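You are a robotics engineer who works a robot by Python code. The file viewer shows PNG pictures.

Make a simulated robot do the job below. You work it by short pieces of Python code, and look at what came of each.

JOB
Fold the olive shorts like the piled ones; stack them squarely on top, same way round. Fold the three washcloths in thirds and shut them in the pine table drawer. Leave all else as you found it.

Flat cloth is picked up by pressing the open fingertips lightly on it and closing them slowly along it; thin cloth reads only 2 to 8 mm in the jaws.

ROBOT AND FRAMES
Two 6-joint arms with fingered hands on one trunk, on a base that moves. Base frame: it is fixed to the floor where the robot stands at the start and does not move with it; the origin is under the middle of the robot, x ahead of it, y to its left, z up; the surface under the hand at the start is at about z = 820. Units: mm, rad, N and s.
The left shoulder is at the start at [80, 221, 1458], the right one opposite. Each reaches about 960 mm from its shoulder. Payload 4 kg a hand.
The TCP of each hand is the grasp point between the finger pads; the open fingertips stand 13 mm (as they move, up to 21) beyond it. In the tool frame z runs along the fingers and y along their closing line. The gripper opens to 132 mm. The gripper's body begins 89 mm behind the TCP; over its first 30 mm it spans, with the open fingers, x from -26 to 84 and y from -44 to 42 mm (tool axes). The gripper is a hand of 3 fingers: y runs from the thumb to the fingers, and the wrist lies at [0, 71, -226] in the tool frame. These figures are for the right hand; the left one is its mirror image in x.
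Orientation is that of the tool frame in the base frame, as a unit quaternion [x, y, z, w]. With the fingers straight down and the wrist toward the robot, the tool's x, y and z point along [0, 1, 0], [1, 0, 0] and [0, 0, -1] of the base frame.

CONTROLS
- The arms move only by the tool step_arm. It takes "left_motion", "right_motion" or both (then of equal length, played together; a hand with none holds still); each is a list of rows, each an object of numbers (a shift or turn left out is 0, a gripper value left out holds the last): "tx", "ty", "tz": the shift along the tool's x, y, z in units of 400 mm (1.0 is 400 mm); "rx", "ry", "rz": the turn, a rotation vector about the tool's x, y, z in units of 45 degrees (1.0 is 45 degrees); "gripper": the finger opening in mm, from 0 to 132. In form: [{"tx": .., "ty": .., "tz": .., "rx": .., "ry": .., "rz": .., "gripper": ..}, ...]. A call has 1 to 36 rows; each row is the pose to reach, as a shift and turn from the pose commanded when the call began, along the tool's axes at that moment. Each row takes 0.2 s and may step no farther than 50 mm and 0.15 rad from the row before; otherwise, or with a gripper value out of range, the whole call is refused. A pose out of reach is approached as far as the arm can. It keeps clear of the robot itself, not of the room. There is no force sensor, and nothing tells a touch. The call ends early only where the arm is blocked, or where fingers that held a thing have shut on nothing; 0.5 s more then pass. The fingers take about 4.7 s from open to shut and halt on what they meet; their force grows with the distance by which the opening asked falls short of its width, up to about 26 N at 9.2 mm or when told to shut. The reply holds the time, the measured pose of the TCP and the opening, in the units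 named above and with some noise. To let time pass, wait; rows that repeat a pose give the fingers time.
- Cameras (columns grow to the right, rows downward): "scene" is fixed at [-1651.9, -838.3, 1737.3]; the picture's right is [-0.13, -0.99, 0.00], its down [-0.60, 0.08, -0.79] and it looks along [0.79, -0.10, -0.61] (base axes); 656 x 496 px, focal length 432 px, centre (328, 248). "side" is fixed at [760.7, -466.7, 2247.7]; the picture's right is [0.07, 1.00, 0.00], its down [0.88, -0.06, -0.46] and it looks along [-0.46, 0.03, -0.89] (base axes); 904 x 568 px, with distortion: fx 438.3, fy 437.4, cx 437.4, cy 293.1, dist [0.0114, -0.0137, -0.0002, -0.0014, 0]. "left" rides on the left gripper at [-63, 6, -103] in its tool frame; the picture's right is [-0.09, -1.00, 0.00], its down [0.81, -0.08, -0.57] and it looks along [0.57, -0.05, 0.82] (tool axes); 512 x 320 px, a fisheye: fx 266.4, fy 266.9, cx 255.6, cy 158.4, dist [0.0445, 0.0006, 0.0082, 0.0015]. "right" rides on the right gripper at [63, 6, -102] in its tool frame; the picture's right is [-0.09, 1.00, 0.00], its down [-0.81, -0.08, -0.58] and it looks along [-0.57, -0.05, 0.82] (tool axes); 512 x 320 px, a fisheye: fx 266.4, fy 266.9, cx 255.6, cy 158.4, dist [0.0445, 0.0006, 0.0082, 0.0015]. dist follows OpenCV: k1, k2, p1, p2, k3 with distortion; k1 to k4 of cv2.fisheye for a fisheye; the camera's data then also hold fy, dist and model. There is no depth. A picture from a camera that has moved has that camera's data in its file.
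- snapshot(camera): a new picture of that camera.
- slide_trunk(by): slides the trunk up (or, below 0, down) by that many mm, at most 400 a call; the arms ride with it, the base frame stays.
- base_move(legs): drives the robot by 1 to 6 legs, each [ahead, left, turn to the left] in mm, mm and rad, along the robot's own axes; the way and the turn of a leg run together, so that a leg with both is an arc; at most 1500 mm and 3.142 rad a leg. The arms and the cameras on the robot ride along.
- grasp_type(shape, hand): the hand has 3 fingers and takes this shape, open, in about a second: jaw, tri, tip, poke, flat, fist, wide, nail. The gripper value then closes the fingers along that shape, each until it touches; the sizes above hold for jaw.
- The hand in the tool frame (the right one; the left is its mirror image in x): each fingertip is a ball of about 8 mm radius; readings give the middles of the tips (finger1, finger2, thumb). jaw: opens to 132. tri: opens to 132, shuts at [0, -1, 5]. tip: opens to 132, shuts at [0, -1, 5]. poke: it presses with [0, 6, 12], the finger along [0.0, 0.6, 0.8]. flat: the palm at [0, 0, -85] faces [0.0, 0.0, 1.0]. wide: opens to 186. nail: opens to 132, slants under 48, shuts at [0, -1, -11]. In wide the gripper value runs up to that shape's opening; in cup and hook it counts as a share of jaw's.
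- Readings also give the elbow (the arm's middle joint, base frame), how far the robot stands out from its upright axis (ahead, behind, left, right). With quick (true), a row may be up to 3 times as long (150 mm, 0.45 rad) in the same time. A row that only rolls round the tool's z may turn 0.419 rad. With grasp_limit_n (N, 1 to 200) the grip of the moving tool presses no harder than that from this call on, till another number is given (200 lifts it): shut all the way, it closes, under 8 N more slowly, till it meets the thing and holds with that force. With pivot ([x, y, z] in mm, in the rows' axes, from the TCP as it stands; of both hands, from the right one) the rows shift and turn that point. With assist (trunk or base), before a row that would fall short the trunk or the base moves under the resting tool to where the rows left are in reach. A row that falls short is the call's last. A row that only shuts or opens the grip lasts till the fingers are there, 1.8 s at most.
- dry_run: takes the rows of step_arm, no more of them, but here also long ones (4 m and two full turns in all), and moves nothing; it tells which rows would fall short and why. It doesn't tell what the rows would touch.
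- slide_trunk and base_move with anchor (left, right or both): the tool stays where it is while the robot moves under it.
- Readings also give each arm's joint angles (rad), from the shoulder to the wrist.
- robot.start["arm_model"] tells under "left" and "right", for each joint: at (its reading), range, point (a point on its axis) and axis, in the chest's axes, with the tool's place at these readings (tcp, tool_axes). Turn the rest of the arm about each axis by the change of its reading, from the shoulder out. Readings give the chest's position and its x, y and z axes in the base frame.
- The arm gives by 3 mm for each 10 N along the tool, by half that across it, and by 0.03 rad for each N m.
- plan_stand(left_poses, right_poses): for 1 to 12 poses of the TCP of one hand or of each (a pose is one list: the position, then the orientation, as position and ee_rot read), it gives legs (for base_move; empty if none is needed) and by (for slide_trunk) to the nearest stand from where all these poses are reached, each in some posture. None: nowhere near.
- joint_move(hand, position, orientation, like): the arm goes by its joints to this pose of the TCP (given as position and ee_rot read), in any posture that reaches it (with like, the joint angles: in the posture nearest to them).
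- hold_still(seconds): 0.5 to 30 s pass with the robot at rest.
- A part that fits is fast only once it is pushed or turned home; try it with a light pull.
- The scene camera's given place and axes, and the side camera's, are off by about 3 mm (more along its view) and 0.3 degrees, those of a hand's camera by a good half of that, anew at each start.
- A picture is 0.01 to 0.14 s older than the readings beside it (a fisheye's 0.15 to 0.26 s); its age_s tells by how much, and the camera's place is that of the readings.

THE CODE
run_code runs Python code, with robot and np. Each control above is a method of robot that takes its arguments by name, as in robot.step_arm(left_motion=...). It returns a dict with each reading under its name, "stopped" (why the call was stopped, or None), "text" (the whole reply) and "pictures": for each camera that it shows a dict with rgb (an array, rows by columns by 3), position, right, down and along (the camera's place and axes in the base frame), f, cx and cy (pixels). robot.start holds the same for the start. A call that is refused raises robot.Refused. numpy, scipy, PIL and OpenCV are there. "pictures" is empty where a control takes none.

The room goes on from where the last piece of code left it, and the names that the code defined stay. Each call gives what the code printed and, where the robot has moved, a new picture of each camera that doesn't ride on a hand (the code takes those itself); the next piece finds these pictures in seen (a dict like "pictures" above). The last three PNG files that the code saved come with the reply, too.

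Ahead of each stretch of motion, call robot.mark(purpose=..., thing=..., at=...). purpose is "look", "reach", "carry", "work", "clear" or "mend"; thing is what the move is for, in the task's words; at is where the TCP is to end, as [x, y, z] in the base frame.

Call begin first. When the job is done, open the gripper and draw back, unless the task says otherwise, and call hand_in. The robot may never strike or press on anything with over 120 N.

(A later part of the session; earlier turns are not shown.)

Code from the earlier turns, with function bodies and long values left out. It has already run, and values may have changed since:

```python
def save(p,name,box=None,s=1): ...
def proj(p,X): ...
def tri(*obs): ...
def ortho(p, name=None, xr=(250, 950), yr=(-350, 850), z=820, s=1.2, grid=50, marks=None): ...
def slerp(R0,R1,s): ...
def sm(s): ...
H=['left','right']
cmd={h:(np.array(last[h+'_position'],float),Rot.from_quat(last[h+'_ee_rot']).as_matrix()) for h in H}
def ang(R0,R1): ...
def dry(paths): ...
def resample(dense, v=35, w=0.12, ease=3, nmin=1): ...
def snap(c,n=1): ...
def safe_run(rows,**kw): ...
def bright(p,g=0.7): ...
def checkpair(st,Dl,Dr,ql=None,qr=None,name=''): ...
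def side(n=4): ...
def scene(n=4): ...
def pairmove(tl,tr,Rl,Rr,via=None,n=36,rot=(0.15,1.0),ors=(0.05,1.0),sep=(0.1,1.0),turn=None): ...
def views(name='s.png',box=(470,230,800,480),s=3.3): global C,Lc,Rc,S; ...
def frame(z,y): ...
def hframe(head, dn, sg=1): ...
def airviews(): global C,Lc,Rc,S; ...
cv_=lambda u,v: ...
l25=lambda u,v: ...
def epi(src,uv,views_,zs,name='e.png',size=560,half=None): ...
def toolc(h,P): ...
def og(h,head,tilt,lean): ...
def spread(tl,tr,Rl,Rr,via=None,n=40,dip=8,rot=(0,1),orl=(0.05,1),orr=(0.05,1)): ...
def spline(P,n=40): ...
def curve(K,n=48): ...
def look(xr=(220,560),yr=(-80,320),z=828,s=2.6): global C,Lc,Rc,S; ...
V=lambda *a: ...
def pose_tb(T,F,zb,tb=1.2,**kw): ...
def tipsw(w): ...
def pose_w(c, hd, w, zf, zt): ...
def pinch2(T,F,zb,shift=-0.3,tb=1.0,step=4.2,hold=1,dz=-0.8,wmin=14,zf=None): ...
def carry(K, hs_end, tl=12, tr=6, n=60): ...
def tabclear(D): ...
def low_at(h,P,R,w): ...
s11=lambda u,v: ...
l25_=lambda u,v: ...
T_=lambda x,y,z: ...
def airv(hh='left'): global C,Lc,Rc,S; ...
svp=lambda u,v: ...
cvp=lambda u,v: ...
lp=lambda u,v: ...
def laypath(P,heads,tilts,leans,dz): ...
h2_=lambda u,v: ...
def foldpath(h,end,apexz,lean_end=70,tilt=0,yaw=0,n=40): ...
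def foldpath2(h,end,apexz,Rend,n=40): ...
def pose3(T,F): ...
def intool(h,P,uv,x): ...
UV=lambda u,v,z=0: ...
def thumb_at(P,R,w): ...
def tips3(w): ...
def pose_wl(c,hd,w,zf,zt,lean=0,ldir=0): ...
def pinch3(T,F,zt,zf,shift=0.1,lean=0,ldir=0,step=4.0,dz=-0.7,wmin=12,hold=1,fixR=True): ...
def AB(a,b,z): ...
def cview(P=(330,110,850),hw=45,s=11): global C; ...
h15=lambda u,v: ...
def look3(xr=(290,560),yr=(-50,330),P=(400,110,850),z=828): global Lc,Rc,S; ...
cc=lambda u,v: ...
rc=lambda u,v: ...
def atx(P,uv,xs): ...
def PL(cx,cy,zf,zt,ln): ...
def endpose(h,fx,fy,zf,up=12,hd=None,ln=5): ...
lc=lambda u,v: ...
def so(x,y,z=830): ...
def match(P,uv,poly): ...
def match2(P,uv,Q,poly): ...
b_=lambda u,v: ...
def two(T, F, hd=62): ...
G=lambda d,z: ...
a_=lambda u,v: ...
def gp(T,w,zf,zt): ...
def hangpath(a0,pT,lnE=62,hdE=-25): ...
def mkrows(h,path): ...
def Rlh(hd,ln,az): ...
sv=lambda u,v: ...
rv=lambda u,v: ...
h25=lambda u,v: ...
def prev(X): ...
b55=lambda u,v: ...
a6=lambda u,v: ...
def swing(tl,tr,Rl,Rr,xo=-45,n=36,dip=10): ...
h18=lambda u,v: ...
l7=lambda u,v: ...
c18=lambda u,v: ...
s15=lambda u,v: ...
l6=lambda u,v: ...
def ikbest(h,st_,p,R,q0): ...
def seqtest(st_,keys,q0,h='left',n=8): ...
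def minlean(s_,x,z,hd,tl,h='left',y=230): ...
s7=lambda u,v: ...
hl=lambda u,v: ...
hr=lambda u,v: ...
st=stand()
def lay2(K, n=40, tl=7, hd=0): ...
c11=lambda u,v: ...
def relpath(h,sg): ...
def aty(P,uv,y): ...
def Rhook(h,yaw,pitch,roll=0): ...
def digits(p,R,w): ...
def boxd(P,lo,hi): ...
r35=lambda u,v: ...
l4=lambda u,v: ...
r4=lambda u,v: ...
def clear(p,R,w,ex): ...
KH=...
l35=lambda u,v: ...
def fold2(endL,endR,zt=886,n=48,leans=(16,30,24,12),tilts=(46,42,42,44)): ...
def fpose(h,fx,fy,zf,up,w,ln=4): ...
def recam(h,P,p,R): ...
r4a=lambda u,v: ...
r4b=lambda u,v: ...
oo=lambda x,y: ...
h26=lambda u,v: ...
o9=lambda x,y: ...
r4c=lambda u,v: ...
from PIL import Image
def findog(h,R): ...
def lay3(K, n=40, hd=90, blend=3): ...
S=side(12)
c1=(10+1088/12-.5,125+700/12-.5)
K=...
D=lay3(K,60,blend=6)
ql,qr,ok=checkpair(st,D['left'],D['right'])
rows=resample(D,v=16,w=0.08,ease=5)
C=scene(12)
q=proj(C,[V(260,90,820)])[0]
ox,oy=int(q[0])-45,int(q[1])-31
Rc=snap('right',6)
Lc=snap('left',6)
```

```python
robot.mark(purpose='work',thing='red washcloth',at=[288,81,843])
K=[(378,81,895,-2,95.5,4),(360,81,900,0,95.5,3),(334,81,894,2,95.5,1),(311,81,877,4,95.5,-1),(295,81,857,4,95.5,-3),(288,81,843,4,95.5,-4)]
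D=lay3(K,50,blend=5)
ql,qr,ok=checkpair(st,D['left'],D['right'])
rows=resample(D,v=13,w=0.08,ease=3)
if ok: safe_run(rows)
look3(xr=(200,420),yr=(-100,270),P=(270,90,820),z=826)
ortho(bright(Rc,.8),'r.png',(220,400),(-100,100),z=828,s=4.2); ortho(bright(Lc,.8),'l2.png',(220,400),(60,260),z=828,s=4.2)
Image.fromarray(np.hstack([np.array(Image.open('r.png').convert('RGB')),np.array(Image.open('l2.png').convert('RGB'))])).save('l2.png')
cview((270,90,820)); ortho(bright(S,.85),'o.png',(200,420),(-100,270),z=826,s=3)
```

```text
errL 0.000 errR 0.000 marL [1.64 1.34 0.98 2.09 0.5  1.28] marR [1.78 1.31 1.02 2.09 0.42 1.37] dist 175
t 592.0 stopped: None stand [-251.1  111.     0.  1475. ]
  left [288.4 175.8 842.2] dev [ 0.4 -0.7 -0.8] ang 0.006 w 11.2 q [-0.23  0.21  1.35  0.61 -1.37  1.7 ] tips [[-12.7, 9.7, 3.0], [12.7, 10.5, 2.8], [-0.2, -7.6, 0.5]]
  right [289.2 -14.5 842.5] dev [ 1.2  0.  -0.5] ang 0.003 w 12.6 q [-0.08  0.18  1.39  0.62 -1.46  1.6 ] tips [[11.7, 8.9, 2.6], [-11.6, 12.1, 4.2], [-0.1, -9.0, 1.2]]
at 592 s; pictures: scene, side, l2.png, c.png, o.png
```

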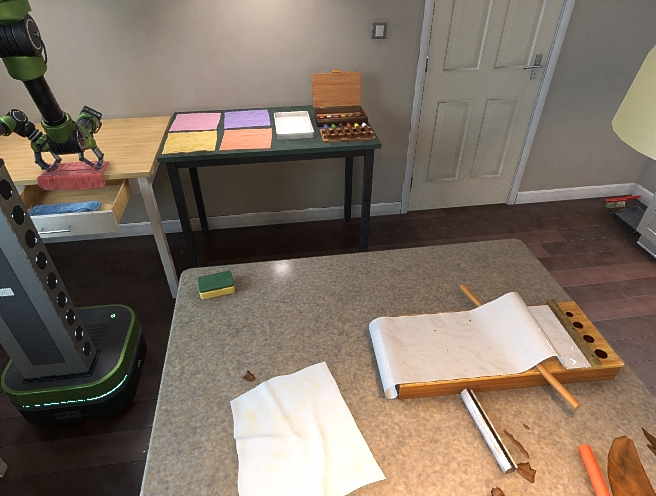

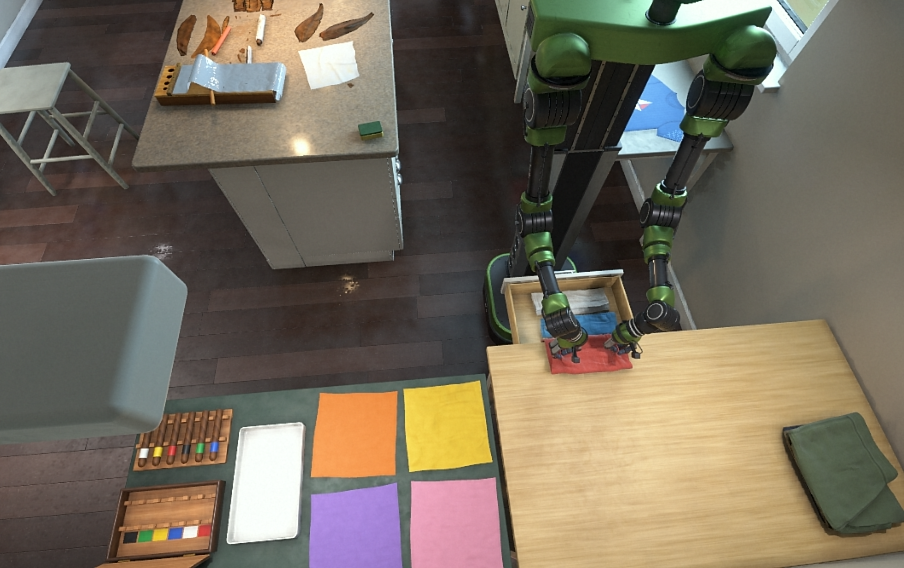

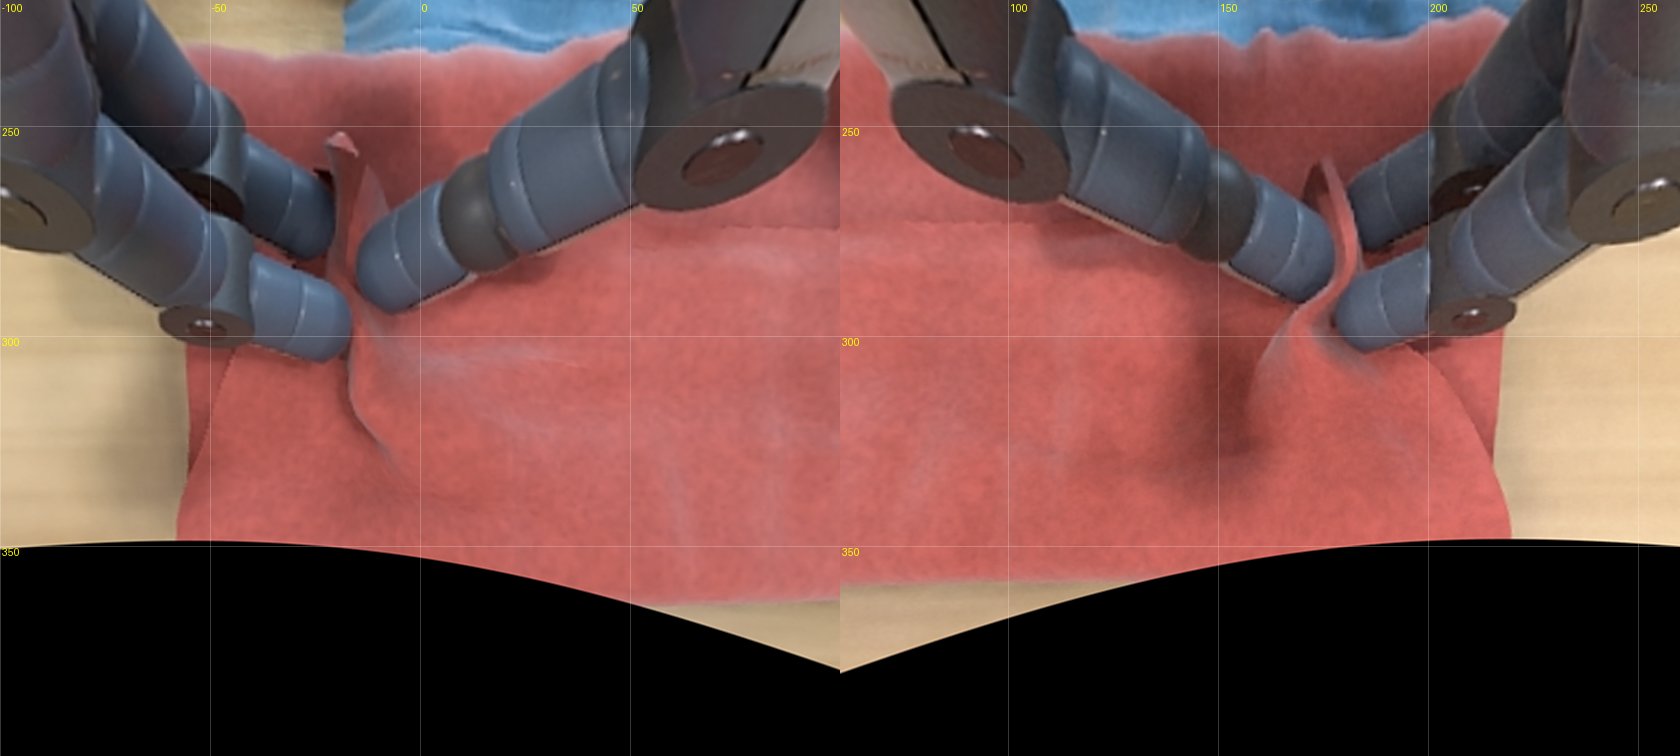

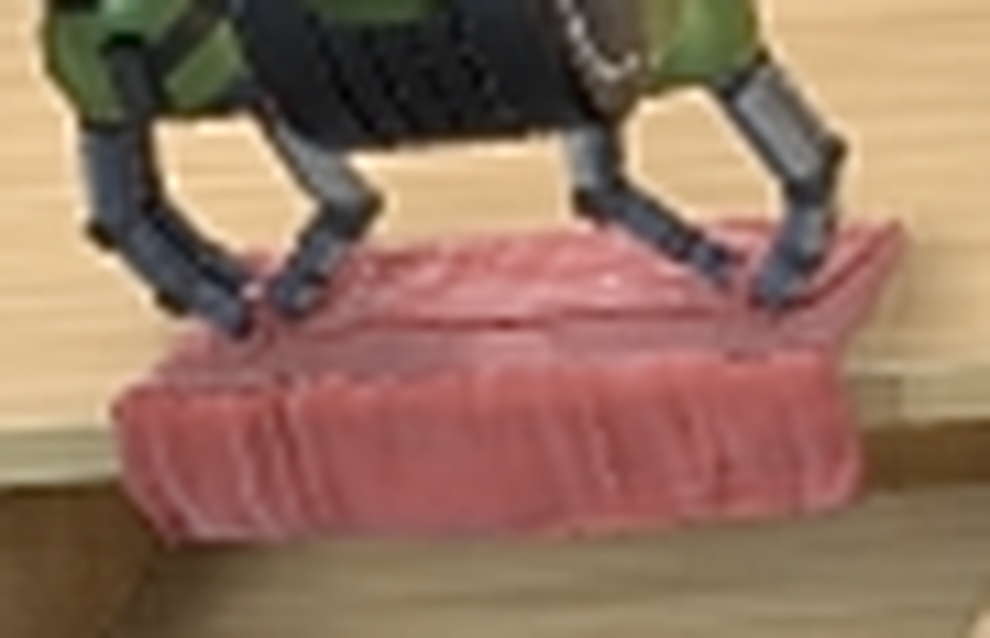

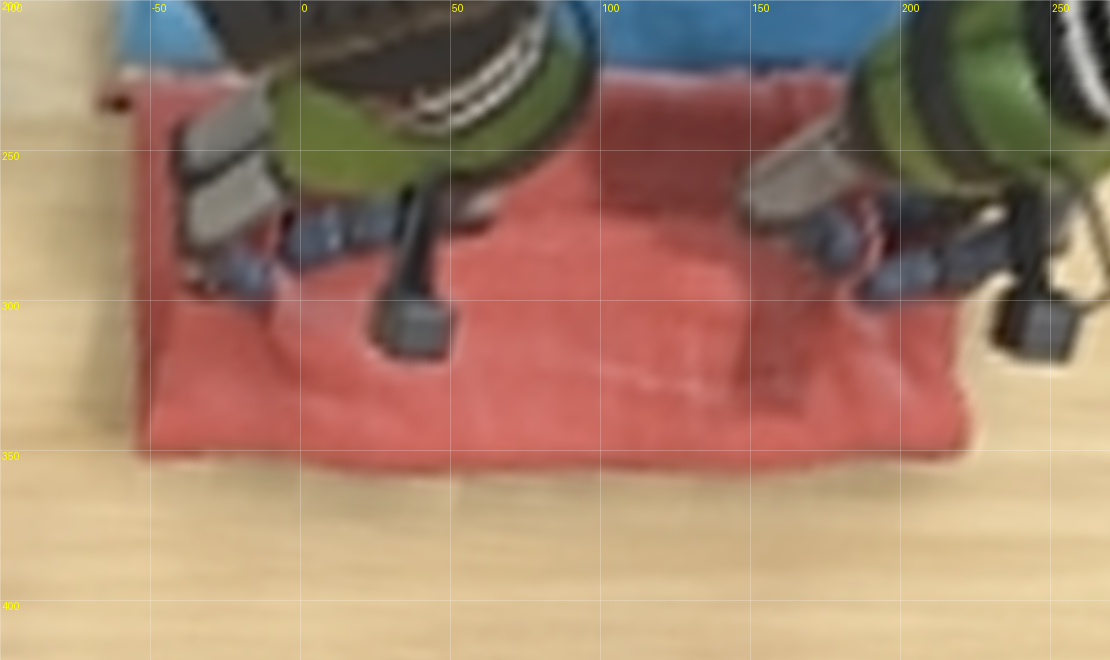

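```python
print([ (w,np.round(tips3(w),1).tolist()) for w in (0,8,12,20,30)])
KK=[(196,-34.5,825.0,3,12,12),(200,-38.5,824.6,5,15,17),(205,-43.5,824.6,8,20,22),(210,-48,824.6,11,25,27),(214,-52,824.6,14,30,32),(216.5,-54.5,825.5,15,34,36),(218,-56,832,15,36,36),(220,-58,846,15,36,36)]
rows={}
for h,i in (('left',0),('right',1)):
    p0,R0=cmd[h]; sg=1 if h=='left' else -1
    r=[(p0+V(-1.5,0,-3),R0,None),(p0+V(-3,0,-5.5),R0,None),(p0+V(-3,0,-5.5),R0,6.)]
    for k in KK:
        p,R=fpose(h,286-(1 if h=='left' else 0),k[i],k[2],k[3],k[4],ln=2); r.append((p,R,float(k[5])))
    rows[h]=r
    print(h,[(np.round(p,1).tolist(),findog(h,R).tolist(),g) for p,R,g in r])
print(dry(rows))
```

```text
[(0, [[12.0, 8.0, 3.0], [-12.0, 8.0, 3.0], [0.0, -8.5, 0.5]]), (8, [[12.0, 12.0, 3.1], [-12.0, 12.0, 3.1], [0.0, -12.5, 0.6]]), (12, [[12.0, 14.0, 3.2], [-12.0, 14.0, 3.2], [0.0, -14.5, 0.9]]), (20, [[12.0, 18.0, 3.7], [-12.0, 18.0, 3.7], [0.0, -18.5, 1.6]]), (30, [[12.0, 23.0, 4.4], [-12.0, 23.0, 4.4], [0.0, -23.5, 2.7]])]
left [([286.5, 176.5, 840.0], [90.0, -4.0, 4.0], None), ([285.0, 176.5, 837.5], [90.0, -4.0, 4.0], None), ([285.0, 176.5, 837.5], [90.0, -4.0, 4.0], 6.0), ([285.1, 182.1, 836.8], [90.8, 0.5, 2.0], 12.0), ([285.1, 184.9, 837.5], [91.0, 4.3, 2.1], 17.0), ([285.1, 187.8, 839.4], [91.1, 8.7, 2.1], 22.0), ([285.2, 190.9, 841.3], [91.2, 12.1, 2.2], 27.0), ([285.2, 193.0, 843.2], [91.4, 14.8, 2.3], 32.0), ([285.2, 193.6, 844.9], [91.4, 14.9, 2.3], 36.0), ([285.2, 194.1, 851.6], [91.3, 14.4, 2.3], 36.0), ([285.2, 196.1, 865.6], [91.3, 14.4, 2.3], 36.0)]
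right [([286.5, -14.5, 840.0], [90.0, -4.0, 4.0], None), ([285.0, -14.5, 837.5], [90.0, -4.0, 4.0], None), ([285.0, -14.5, 837.5], [90.0, -4.0, 4.0], 6.0), ([285.7, -20.6, 836.8], [89.2, 0.6, 2.0], 12.0), ([285.7, -23.4, 837.5], [89.3, 4.3, 1.9], 17.0), ([285.7, -26.3, 839.4], [89.5, 8.7, 1.9], 22.0), ([285.6, -28.9, 841.3], [89.6, 12.2, 1.9], 27.0), ([285.6, -31.0, 843.2], [89.7, 14.8, 1.9], 32.0), ([285.5, -31.6, 844.9], [89.7, 15.0, 1.9], 36.0), ([285.5, -32.1, 851.6], [89.7, 14.4, 1.9], 36.0), ([285.5, -34.1, 865.6], [89.7, 14.4, 1.9], 36.0)]
every row is in reach
left fingertips at the last pose, as now bent (base frame): [[297.0, 204.0, 860.0], [273.0, 204.0, 859.0], [285.0, 189.0, 867.0]]
right fingertips at the last pose, as now bent (base frame): [[298.0, -42.0, 861.0], [274.0, -44.0, 858.0], [286.0, -25.0, 867.0]]
at 592 s; pictures: scene, side
```

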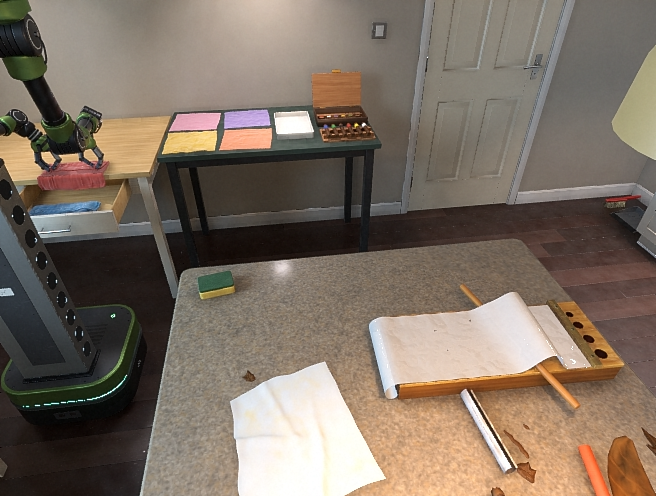

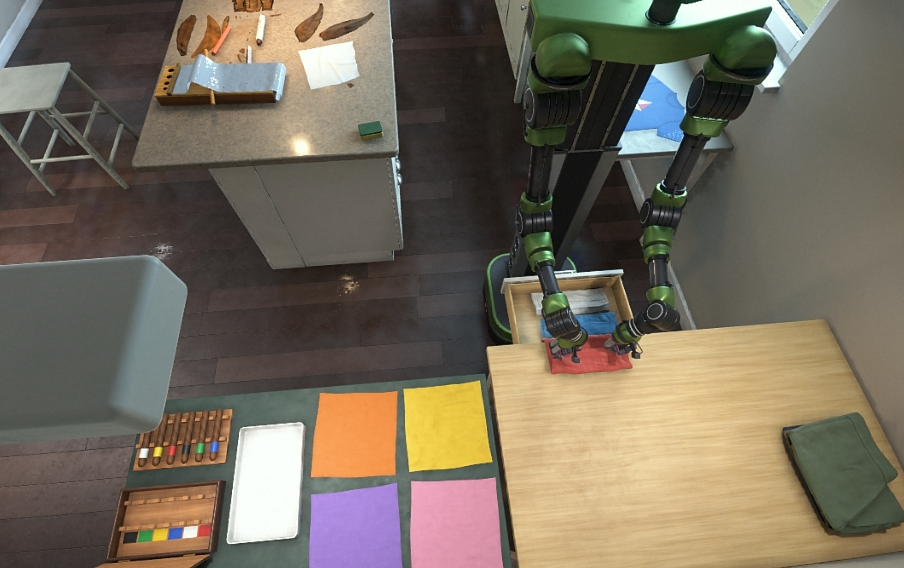

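```python
robot.mark(purpose='work',thing='red washcloth',at=[285,194,845])
R2={}
for h in H:
    r=rows[h]; mid=((r[2][0]+r[3][0])/2,slerp(r[2][1],r[3][1],.5),12.)
    R2[h]=r[:3]+[mid]+r[3:-2]
ok=safe_run(R2)
def duo(xr=(220,380),yr1=(-100,100),yr2=(60,260),z=827,s=4.2,name='l2.png',g=.8):
    global Lc,Rc
    Rc=snap('right',4); Lc=snap('left',4)
    ortho(bright(Rc,g),'r.png',xr,yr1,z=z,s=s); ortho(bright(Lc,g),'l.png',xr,yr2,z=z,s=s)
    Image.fromarray(np.hstack([np.array(Image.open('r.png').convert('RGB')),np.array(Image.open('l.png').convert('RGB'))])).save(name)
duo(); cview((270,90,820)); S=side(6); ortho(bright(S,.85),'o.png',(200,420),(-100,270),z=826,s=3)
```

```text
t 594.7 stopped: None stand [-251.1  111.     0.  1475. ]
  left [285.7 192.2 845.7] dev [ 0.52 -1.44  0.8 ] ang 0.006 w 40.6 q [-0.04  0.2   1.28  0.96 -1.46  1.5 ] tips [[-12.0, 30.5, 4.3], [12.2, 31.2, 4.8], [-0.4, -27.6, 3.8]]
  right [286.7 -30.6 845.9] dev [1.16 1.04 1.  ] ang 0.006 w 40.0 q [ 0.11  0.21  1.26  0.96 -1.59  1.4 ] tips [[12.4, 29.5, 4.8], [-12.0, 31.2, 5.0], [1.0, -27.0, 4.0]]
at 595 s; pictures: scene, side, l2.png, c.png, o.png
```

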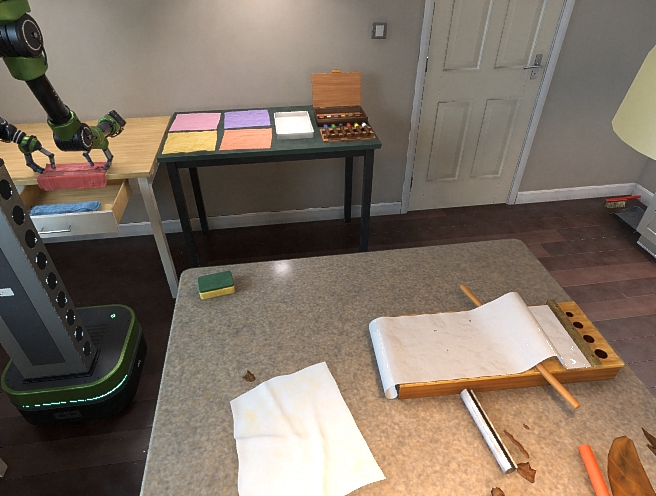

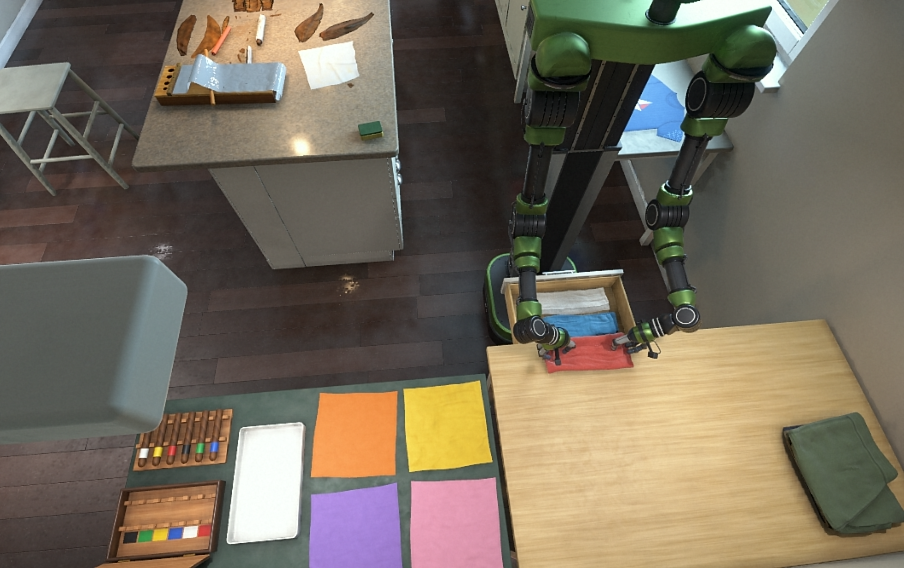

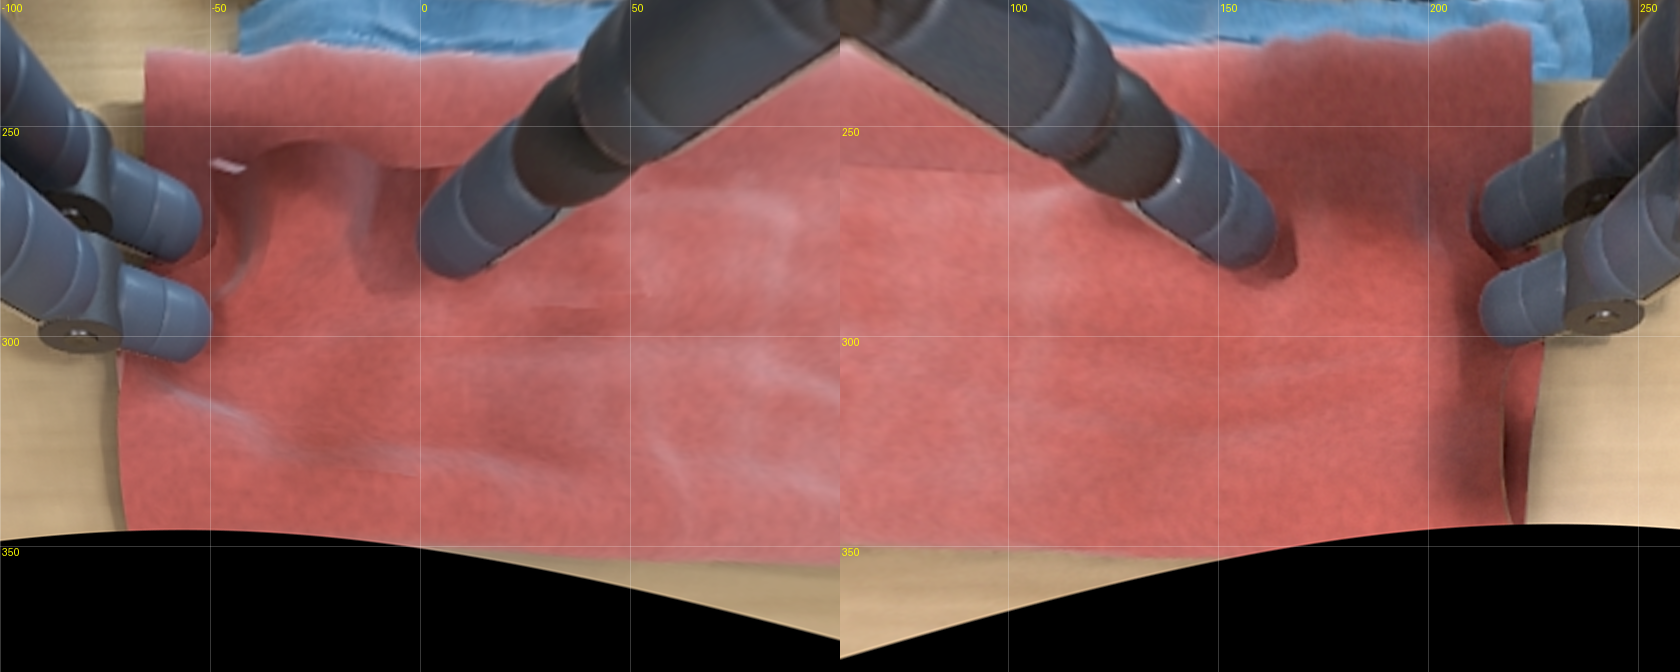

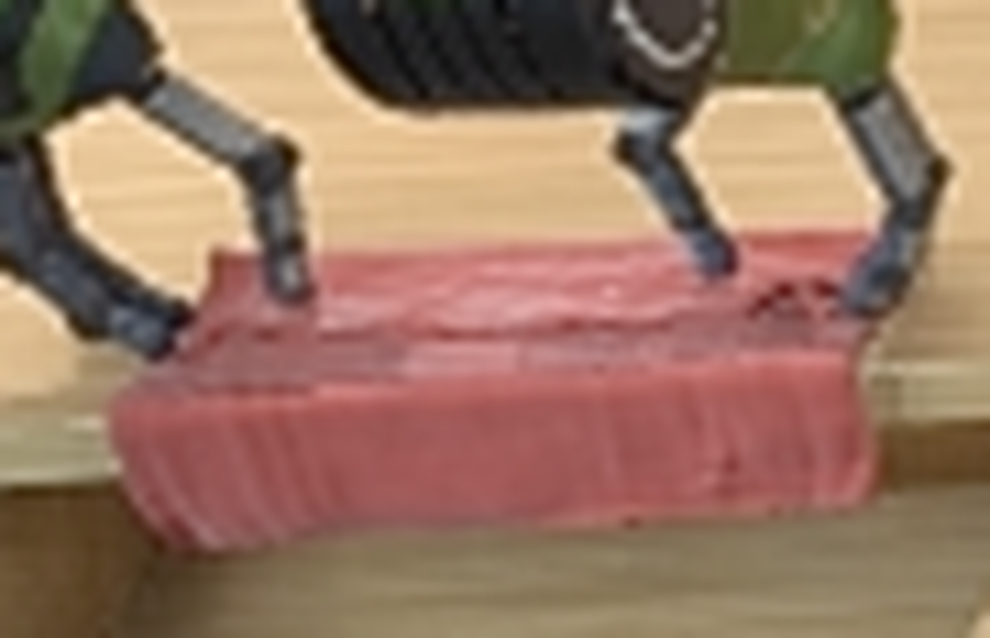

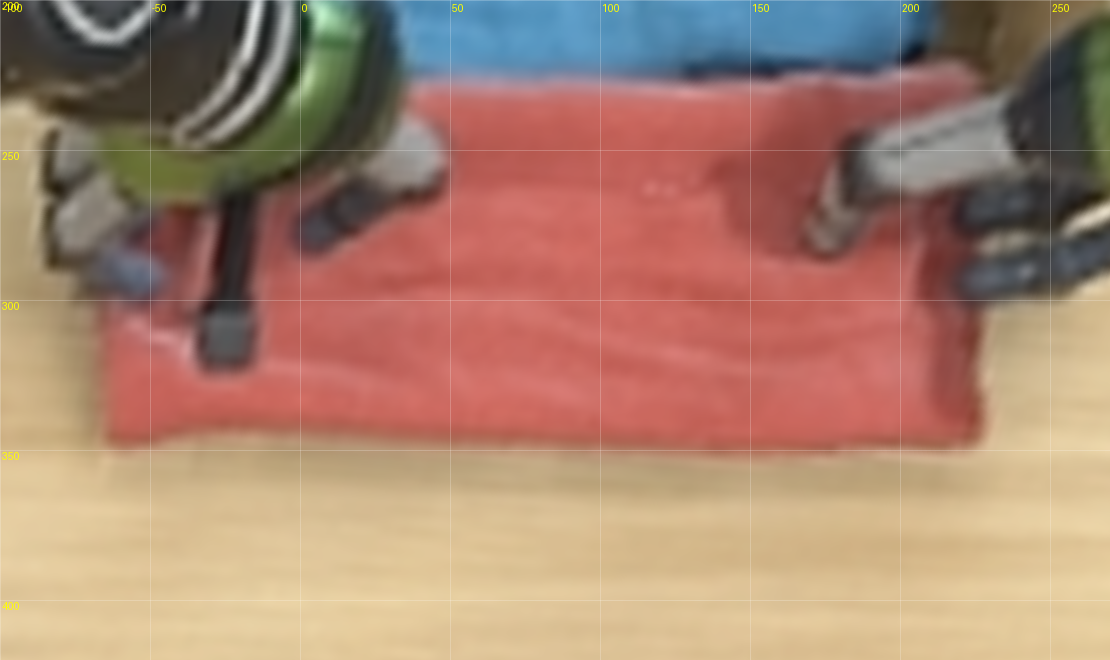

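```python
g=globals()
names=[k for k in g if not k.startswith('_') and not callable(g[k]) and type(g[k]).__name__!='module']
print(names)
for k in ('KH','KR','KL','KHR'):
    if k in g: print(k,g[k])
C=scene(12); save(bright(C,.7),'c.png',(25,150,125,200),13)
```

```text
['robot', 'seen', 'P', 'c', 'r', 'ims', 'S0', 'C0', 'sc', 'n', 'uv', 'AM', 'JI', 'h', 'q', 'p', 'R', 'C', 'LIM', 'st', 'p0', 'p1', 'yaws', 'yaw', 'path', 'q0', 'qs', 'es', 'res', 't0', 'bx', 'bz', 'hd', 'fw', 'tend', 'H', 'last', 'cmd', 'sg', 'te', 'Ra', 'Rb', 'qa', 'ea', 'qb', 'eb', 'err', 's', 'S1', 'L1', 'R1', 'R0', 'L0', 'C1', 'dR', 'dL', 'rows', 't', 'ok', 'a', 'pT', 'RT', 'found', 'dip', 'rsend', 'ln', 'pts', 'Rs', 'm', 'L2', 'R2', 'b', 'S2', 'i', 'L3', 'R3', 'L4', 'R4', 'st1', 'st2', 'stm', 'plan', 'k', 'f_', 'qm', 'em', 'Rm', 'q1', 'e1', 'A', 'B', 'rowsA', 'L5', 'R5', 'S', 'd', 'D', 'rowsB', 'back', 'up', 'w', 'g', 'tail', 'L6', 'R6', 'land', 'endp', 'L7', 'R7', 'HL', 'z', 'R2_', 'pl', 'pr', 'r2', 'L8', 'R8', 'L9', 'R9', 'mid0', 'half', 'G0', 'u', 'ql', 'qr', 'tl', 'll', 'dx', 'tr', 'ex', 'ey', 'endL', 'sepv', 'T', 'm0', 'm1', 'v0', 'a0', 'v', 'L10', 'R10', 'K', 'KK', 'PP', 'rowsP', 's0', 'L11', 'R11', 'L12', 'R12', 'pile', 'pileS', 'L13', 'R13', 'C2', 'uvs', 'dn', 'x', 'ps', 'S3', 'L14', 'R14', 'pairs', 'Xs', 'SFIX', 'pc', 'CFIX', 'Cc', 'camR', 'bar', 'RB', 'gB', 'preB', 'L15', 'R15', 'dpull', 'R16', 'L16', 'd1', 'ds', 'dev', 'r1', 'tR', 'RR', 'L17', 'L18', 'R18', 'L19', 'R19', 'Lc', 'Rc', 'tRp', 'RRp', 'tLp', 'RLp', 'pR0', 'RR0', 'rel', 'psi', 'pos', 'RRn', 'er', 'P1', 'off', 'RL', 'el', 'pre', 'dR0', 'X', 'E', 'fwd', 'tgt', 'nm', 'x0', 'y0', 'lat', 'pe', 'yc', 'head', 'tilt', 'out', 'hs', 'KL', 'KR', 'Rl', 'Rr', 'gr', 'yv', 'hov', 'pR', 'wR', 'hdg', 'dv', 'ax', 'th', 'p_s', 'sw', 'ws', 'qq',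 'pL', 'RL_', 'wL', 'first', 'prow', 'F', 'op', 'HP', 'yd', 'Rs_', 'ct', 'sl', 'Lc2', 'Rc2', 'Dl', 'okl', 'Dr', 'okr', 'Lc1', 'Sb', 'q2', 'e2', 'Rg', 'pg', 'Rg2', 'th0', 'pA', 'pB', 'ph', 'Rh_', 'rp', 'best', 'hd_', 'dn_', 'nrm', 'rl', 'sep', 'cR', 'cL', 'uu', 'vv', 'Rl2', 'pl2', 'pr2', 'r0', 'hp', 'tl_', 'le', 'Rid', 'Re', 'P_', 'o', 'gR', 'gL', 'Lrows', 'Rrows', 'prs', 'wr', 'wl', 'Kp', 'Pl', 'ok2', 'K2', 'sw2', 'ks', 'l', 'pl0', 'Rl0', 'pr0', 'Rr0', 'Rl1', 'Rr1', 'Kt', 'R_', 'Ks', 'Ps', 'w_', 's_', 'we', 'u2', 'v2', 'F1', 'Rl_up', 'Rr_up', 'Kl', 'Kr', 'Rl_f', 'Rr_f', 'Rl_e', 'Rr_e', 'pl1', 'pr1', 'L', 'Rl_o', 'Rr_o', 'pR_', 'firstR', 'prowR', 'b0', 'Rh2', 'zmin', 'firstL', 'prowL', 'k0', 'k1', 'k2', 'k3', 'k4', 'D1', 'fR', 'prR', 'fL', 'prL', 'rr', 'dy', 'dz', 'src', 'Lup', 'Ltop', 'Rup', 'Rpin', 'cx', 'Y', 'ptsL', 'pw', 'Rw', 'ptsR', 'rim', 'pg2', 'rim0', 'edge0', 'lobe0', 'p_', 'q_', 'sh', 'g3', 'dg', 'w1', 'Kc', 'td', 'tz', 'fd', 'fz', 'Rq', 'wg', 'pH', 'RH', 'rim3', 'T0', 'cl', 'az', 'a1', 'lnE', 'A_', 'sb', 'sp', 'I', 'Dr_', 'col', 'im', 'g1', 'g0', 'Rp', 'Rold', 'Rt', 'ql2', 'qr2', 'A1', 'A2', 'obs', 'tg', 'ss', 'tp', 'Ls', 'cb', 'p2', 'R2m', 'Lp', 'Rcm', 'p3', 'zt', 'cz', 'b2', 'l0', 'lm', 'l1', 'keep', 'y', 'Dp', 'Rr2', 'ws_', 'KH', 'yw', 'pt', 'dense', 'TK', 'inw', 'Dc', 'Ac', 'via', 'Lq', 'R17', 'L9_', 'polyR', 'L22', 'polyL', 'cs', 'poly', 'pb', 'zb', 'PR', 'Re_', 'pp', 'f0', 'f1', 'c1', 'ox', 'oy', 'mid']
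KH [((212, 241, 788), 60, 35), ((226, 242, 783), 60, 32), ((238, 237, 782), 54, 31), ((247, 226, 781), 46, 30), ((250, 214, 781), 38, 29), ((246, 208, 781), 32, 29), ((237, 207, 782), 27, 30), ((228, 207, 785), 24, 30), ((221, 207, 791), 22, 31), ((214, 207, 799), 20, 32)]
KR [(38, 19, 711, 3.3, 12, 20), (37.5, 17.5, 710, 4.5, 18, 26), (37, 16, 709, 6, 24, 32), (36.5, 14, 707.5, 8, 30, 38), (36, 10, 706, 10, 35, 42), (35.5, 2, 705, 12, 39, 44), (35, -7, 705, 13, 42, 44), (35, -16, 705, 13, 44, 44), (35, -23, 705, 13, 44, 44), (35, -27, 705, 13, 44, 44)]
KL [(35.5, 206, 711, 6, 12, 20), (35, 207, 710, 7, 18, 26), (34.5, 208, 709, 8, 24, 32), (34, 209, 707.5, 9, 30, 38), (33.5, 211, 706, 11, 35, 42), (33, 215, 705, 12, 39, 44), (33, 221, 705, 13, 42, 44), (33, 227, 705, 13, 44, 44), (33, 232, 705, 13, 44, 44), (33, 235, 705, 13, 44, 44)]
at 595 s; pictures: c.png
```

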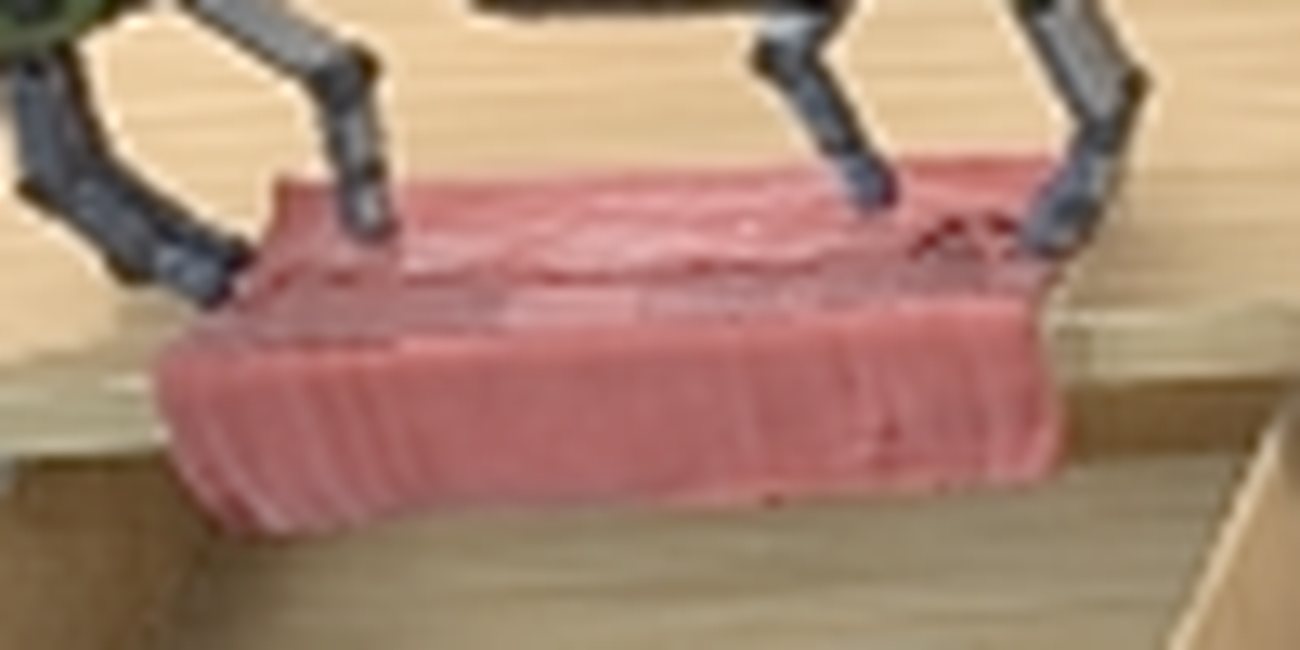

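```python
for u,v in ((1045,485),(1060,440),(1045,330),(240,535),(160,400),(640,508)):
    print((u,v),atx(C,(25+u/13-.5,150+v/13-.5),[215,222,229,236]))
def mirrorK(K,ye0,ye1):
    return [((x,ye1-(y-ye0),z),yw,pt) for (x,y,z),yw,pt in K]
def hookclear(h,K,w):
    for T_,yw,pt in K:
        R=Rhook(h,yw,pt); p=thumb_at(T_,R,w); c=clear(p,R,w,232 if h=='left' else 234)
        print(h,T_,yw,pt,'slab',c['slab'],'side',c['sideL' if h=='left' else 'sideR'])
hookclear('left',KH,61)
hookclear('right',[((226,-88,783),24,30),((235,-50,783),24,30),((227.5,-50,787),24,30)],54)
hookclear('right',mirrorK(KH,226,-64),61)
```

```text
(1045, 485) [[215.0, -52.0, 766.0], [222.0, -49.0, 763.0], [229.0, -46.0, 759.0], [236.0, -43.0, 755.0]]
(1060, 440) [[215.0, -62.0, 783.0], [222.0, -59.0, 780.0], [229.0, -56.0, 776.0], [236.0, -54.0, 773.0]]
(1045, 330) [[215.0, -70.0, 826.0], [222.0, -67.0, 822.0], [229.0, -64.0, 819.0], [236.0, -61.0, 816.0]]
(240, 535) [[215.0, 216.0, 767.0], [222.0, 219.0, 763.0], [229.0, 223.0, 759.0], [236.0, 227.0, 756.0]]
(160, 400) [[215.0, 221.0, 820.0], [222.0, 225.0, 816.0], [229.0, 229.0, 813.0], [236.0, 233.0, 809.0]]
(640, 508) [[215.0, 83.0, 767.0], [222.0, 87.0, 764.0], [229.0, 90.0, 760.0], [236.0, 94.0, 756.0]]
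left (212, 241, 788) 60 35 slab [22.5, 22.5, 13.0] side [87.4, 102.5, 12.7]
left (226, 242, 783) 60 32 slab [19.8, 19.8, 5.2] side [83.6, 98.7, 8.1]
left (238, 237, 782) 54 31 slab [19.6, 19.6, 3.9] side [89.5, 104.3, 7.1]
left (247, 226, 781) 46 30 slab [19.3, 19.3, 3.7] side [101.2, 113.4, 11.2]
left (250, 214, 781) 38 29 slab [20.0, 20.0, 3.5] side [109.9, 113.3, 15.7]
left (246, 208, 781) 32 29 slab [20.0, 20.0, 3.6] side [110.4, 113.6, 16.9]
left (237, 207, 782) 27 30 slab [20.3, 20.3, 3.5] side [112.7, 115.4, 17.0]
left (228, 207, 785) 24 30 slab [23.3, 23.3, 2.6] side [115.5, 117.7, 17.2]
left (221, 207, 791) 22 31 slab [28.6, 29.2, 3.5] side [122.7, 124.7, 18.6]
left (214, 207, 799) 20 32 slab [35.8, 38.3, 9.8] side [131.9, 133.7, 22.7]
right (226, -88, 783) 24 30 slab [15.6, 15.2, 6.2] side [90.1, 82.9, -8.5]
right (235, -50, 783) 24 30 slab [15.2, 15.2, 3.3] side [110.0, 108.6, 6.0]
right (227.5, -50, 787) 24 30 slab [19.3, 19.2, 2.1] side [113.9, 112.6, 7.2]
right (212, -79, 788) 60 35 slab [22.5, 22.5, 14.9] side [98.0, 83.5, 8.0]
right (226, -80, 783) 60 32 slab [19.8, 19.8, 6.2] side [94.2, 79.7, 2.4]
right (238, -75, 782) 54 31 slab [19.6, 19.6, 4.1] side [99.6, 85.3, 1.3]
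right (247, -64, 781) 46 30 slab [19.3, 19.3, 4.1] side [110.2, 96.5, 5.2]
right (250, -52, 781) 38 29 slab [20.0, 20.0, 3.7] side [111.7, 109.0, 11.3]
right (246, -46, 781) 32 29 slab [20.0, 20.0, 4.0] side [112.0, 109.4, 12.5]
right (237, -45, 782) 27 30 slab [20.3, 20.3, 4.0] side [113.8, 111.6, 12.1]
right (228, -45, 785) 24 30 slab [23.3, 23.3, 3.5] side [116.3, 114.5, 11.3]
right (221, -45, 791) 22 31 slab [29.6, 28.6, 5.4] side [123.3, 121.7, 13.3]
right (214, -45, 799) 20 32 slab [38.9, 35.8, 11.8] side [132.3, 130.8, 18.3]
at 595 s; pictures: none, as the robot has not moved
```

```python
D={}
for h,sg,yh in (('left',1,242),('right',-1,-77)):
    p0,R0=cmd[h]; Re=Rhook(h,60,38); pe=thumb_at((203,yh,803),Re,61)
    Kp=[p0,p0+V(0,sg*1,16),p0+V(-18,sg*8,34),V(225,(p0[1]+pe[1])/2+sg*8,878),V(pe[0]-10,pe[1],pe[2]+24),pe]
    Pp=curve(Kp,50); D[h]=[(Pp[i],slerp(R0,Re,np.clip((i/50-0.15)/0.75,0,1)),61. if i>12 else 40.) for i in range(51)]
    print(h,np.round(pe,1),'turn',round(np.degrees(ang(R0,Re))))
    mm=[]
    for p,R,_ in D[h][8:]:
        dg=digits(p,R,55); mm.append(min(boxd(P_,V(222,-70,760),V(360,230,838))-r for dd in dg for P_,r in dd))
    print(np.round(mm[::3],0))
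ql,qr,ok=checkpair(st,D['left'],D['right'])
def hookdense(h,K,w,n=40):
    Cc_=curve([tuple(T_)+(yw,pt) for T_,yw,pt in K],n); out=[]
    for x,y,z,yw,pt in Cc_:
        R=Rhook(h,yw,pt); out.append((thumb_at((x,y,z),R,w),R,None))
    return out
KHr=mirrorK(KH,226,-60)
checkpair(st,hookdense('left',KH,61),hookdense('right',KHr,61),ql,qr)
rows=resample(D,v=22,w=0.12); print(len(rows['left']),dry(rows))
```

```text
left [221.1 231.6 836.2] turn 131
[-3.  3. 12. 20. 26. 24. 21. 22. 26. 27. 27. 24. 20. 16. 12.]
right [221.1 -66.6 836.2] turn 129
[-3.  3. 12. 20. 26. 24. 21. 23. 26. 27. 27. 24. 19. 14. 10.]
 errL 0.001 errR 0.001 marL [1.72 0.86 0.71 1.9  0.25 1.47] marR [1.76 0.85 0.7  1.91 0.16 1.57] dist 225
 errL 0.001 errR 0.001 marL [1.76 0.89 0.89 2.52 0.66 1.71] marR [1.68 0.89 0.89 2.51 0.61 1.56] dist 216
23 every row is in reach
left fingertips at the last pose, as now bent (base frame): [[235.0, 209.0, 855.0], [247.0, 230.0, 855.0], [209.0, 238.0, 812.0]]
right fingertips at the last pose, as now bent (base frame): [[235.0, -45.0, 854.0], [247.0, -66.0, 855.0], [210.0, -74.0, 812.0]]
at 595 s; pictures: scene, side
```

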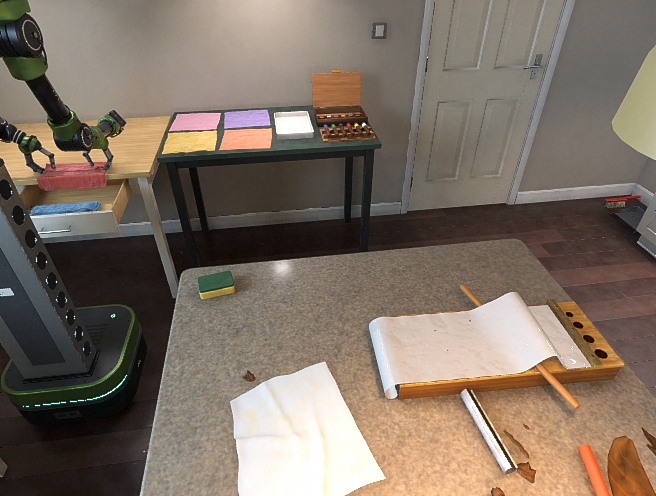

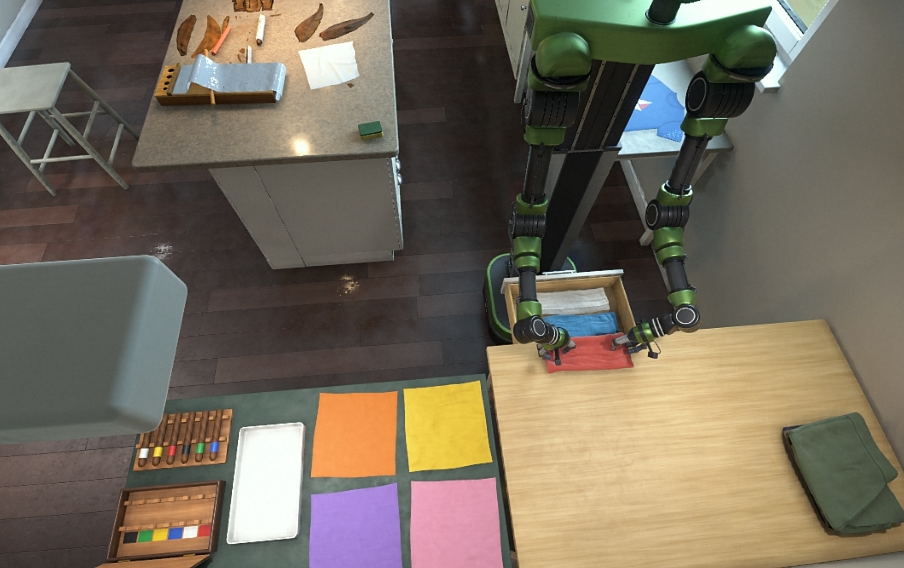

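```python
robot.mark(purpose='reach',thing='red washcloth',at=[221,232,836])
ok=safe_run(rows)
look3(xr=(200,400),yr=(-100,270),P=(260,90,810),z=826)
```

```text
t 600.2 stopped: None stand [-251.1  111.     0.  1475. ]
  left [221.3 230.9 835.6] dev [ 0.24 -0.67 -0.6 ] ang 0.004 w 60.2 q [-0.13 -0.25  1.72  0.09 -1.28 -0.42] tips [[-12.5, 38.4, 4.4], [12.3, 38.2, 4.6], [0.3, -38.4, 4.2]]
  right [221.8 -66.6 836. ] dev [ 0.74 -0.03 -0.2 ] ang 0.002 w 60.2 q [ 0.1  -0.26  1.73  0.12 -1.3  -0.64] tips [[12.1, 38.1, 4.6], [-12.5, 38.4, 4.9], [0.4, -39.6, 4.0]]
at 600 s; pictures: scene, side, o.png, l.png, c.png
```

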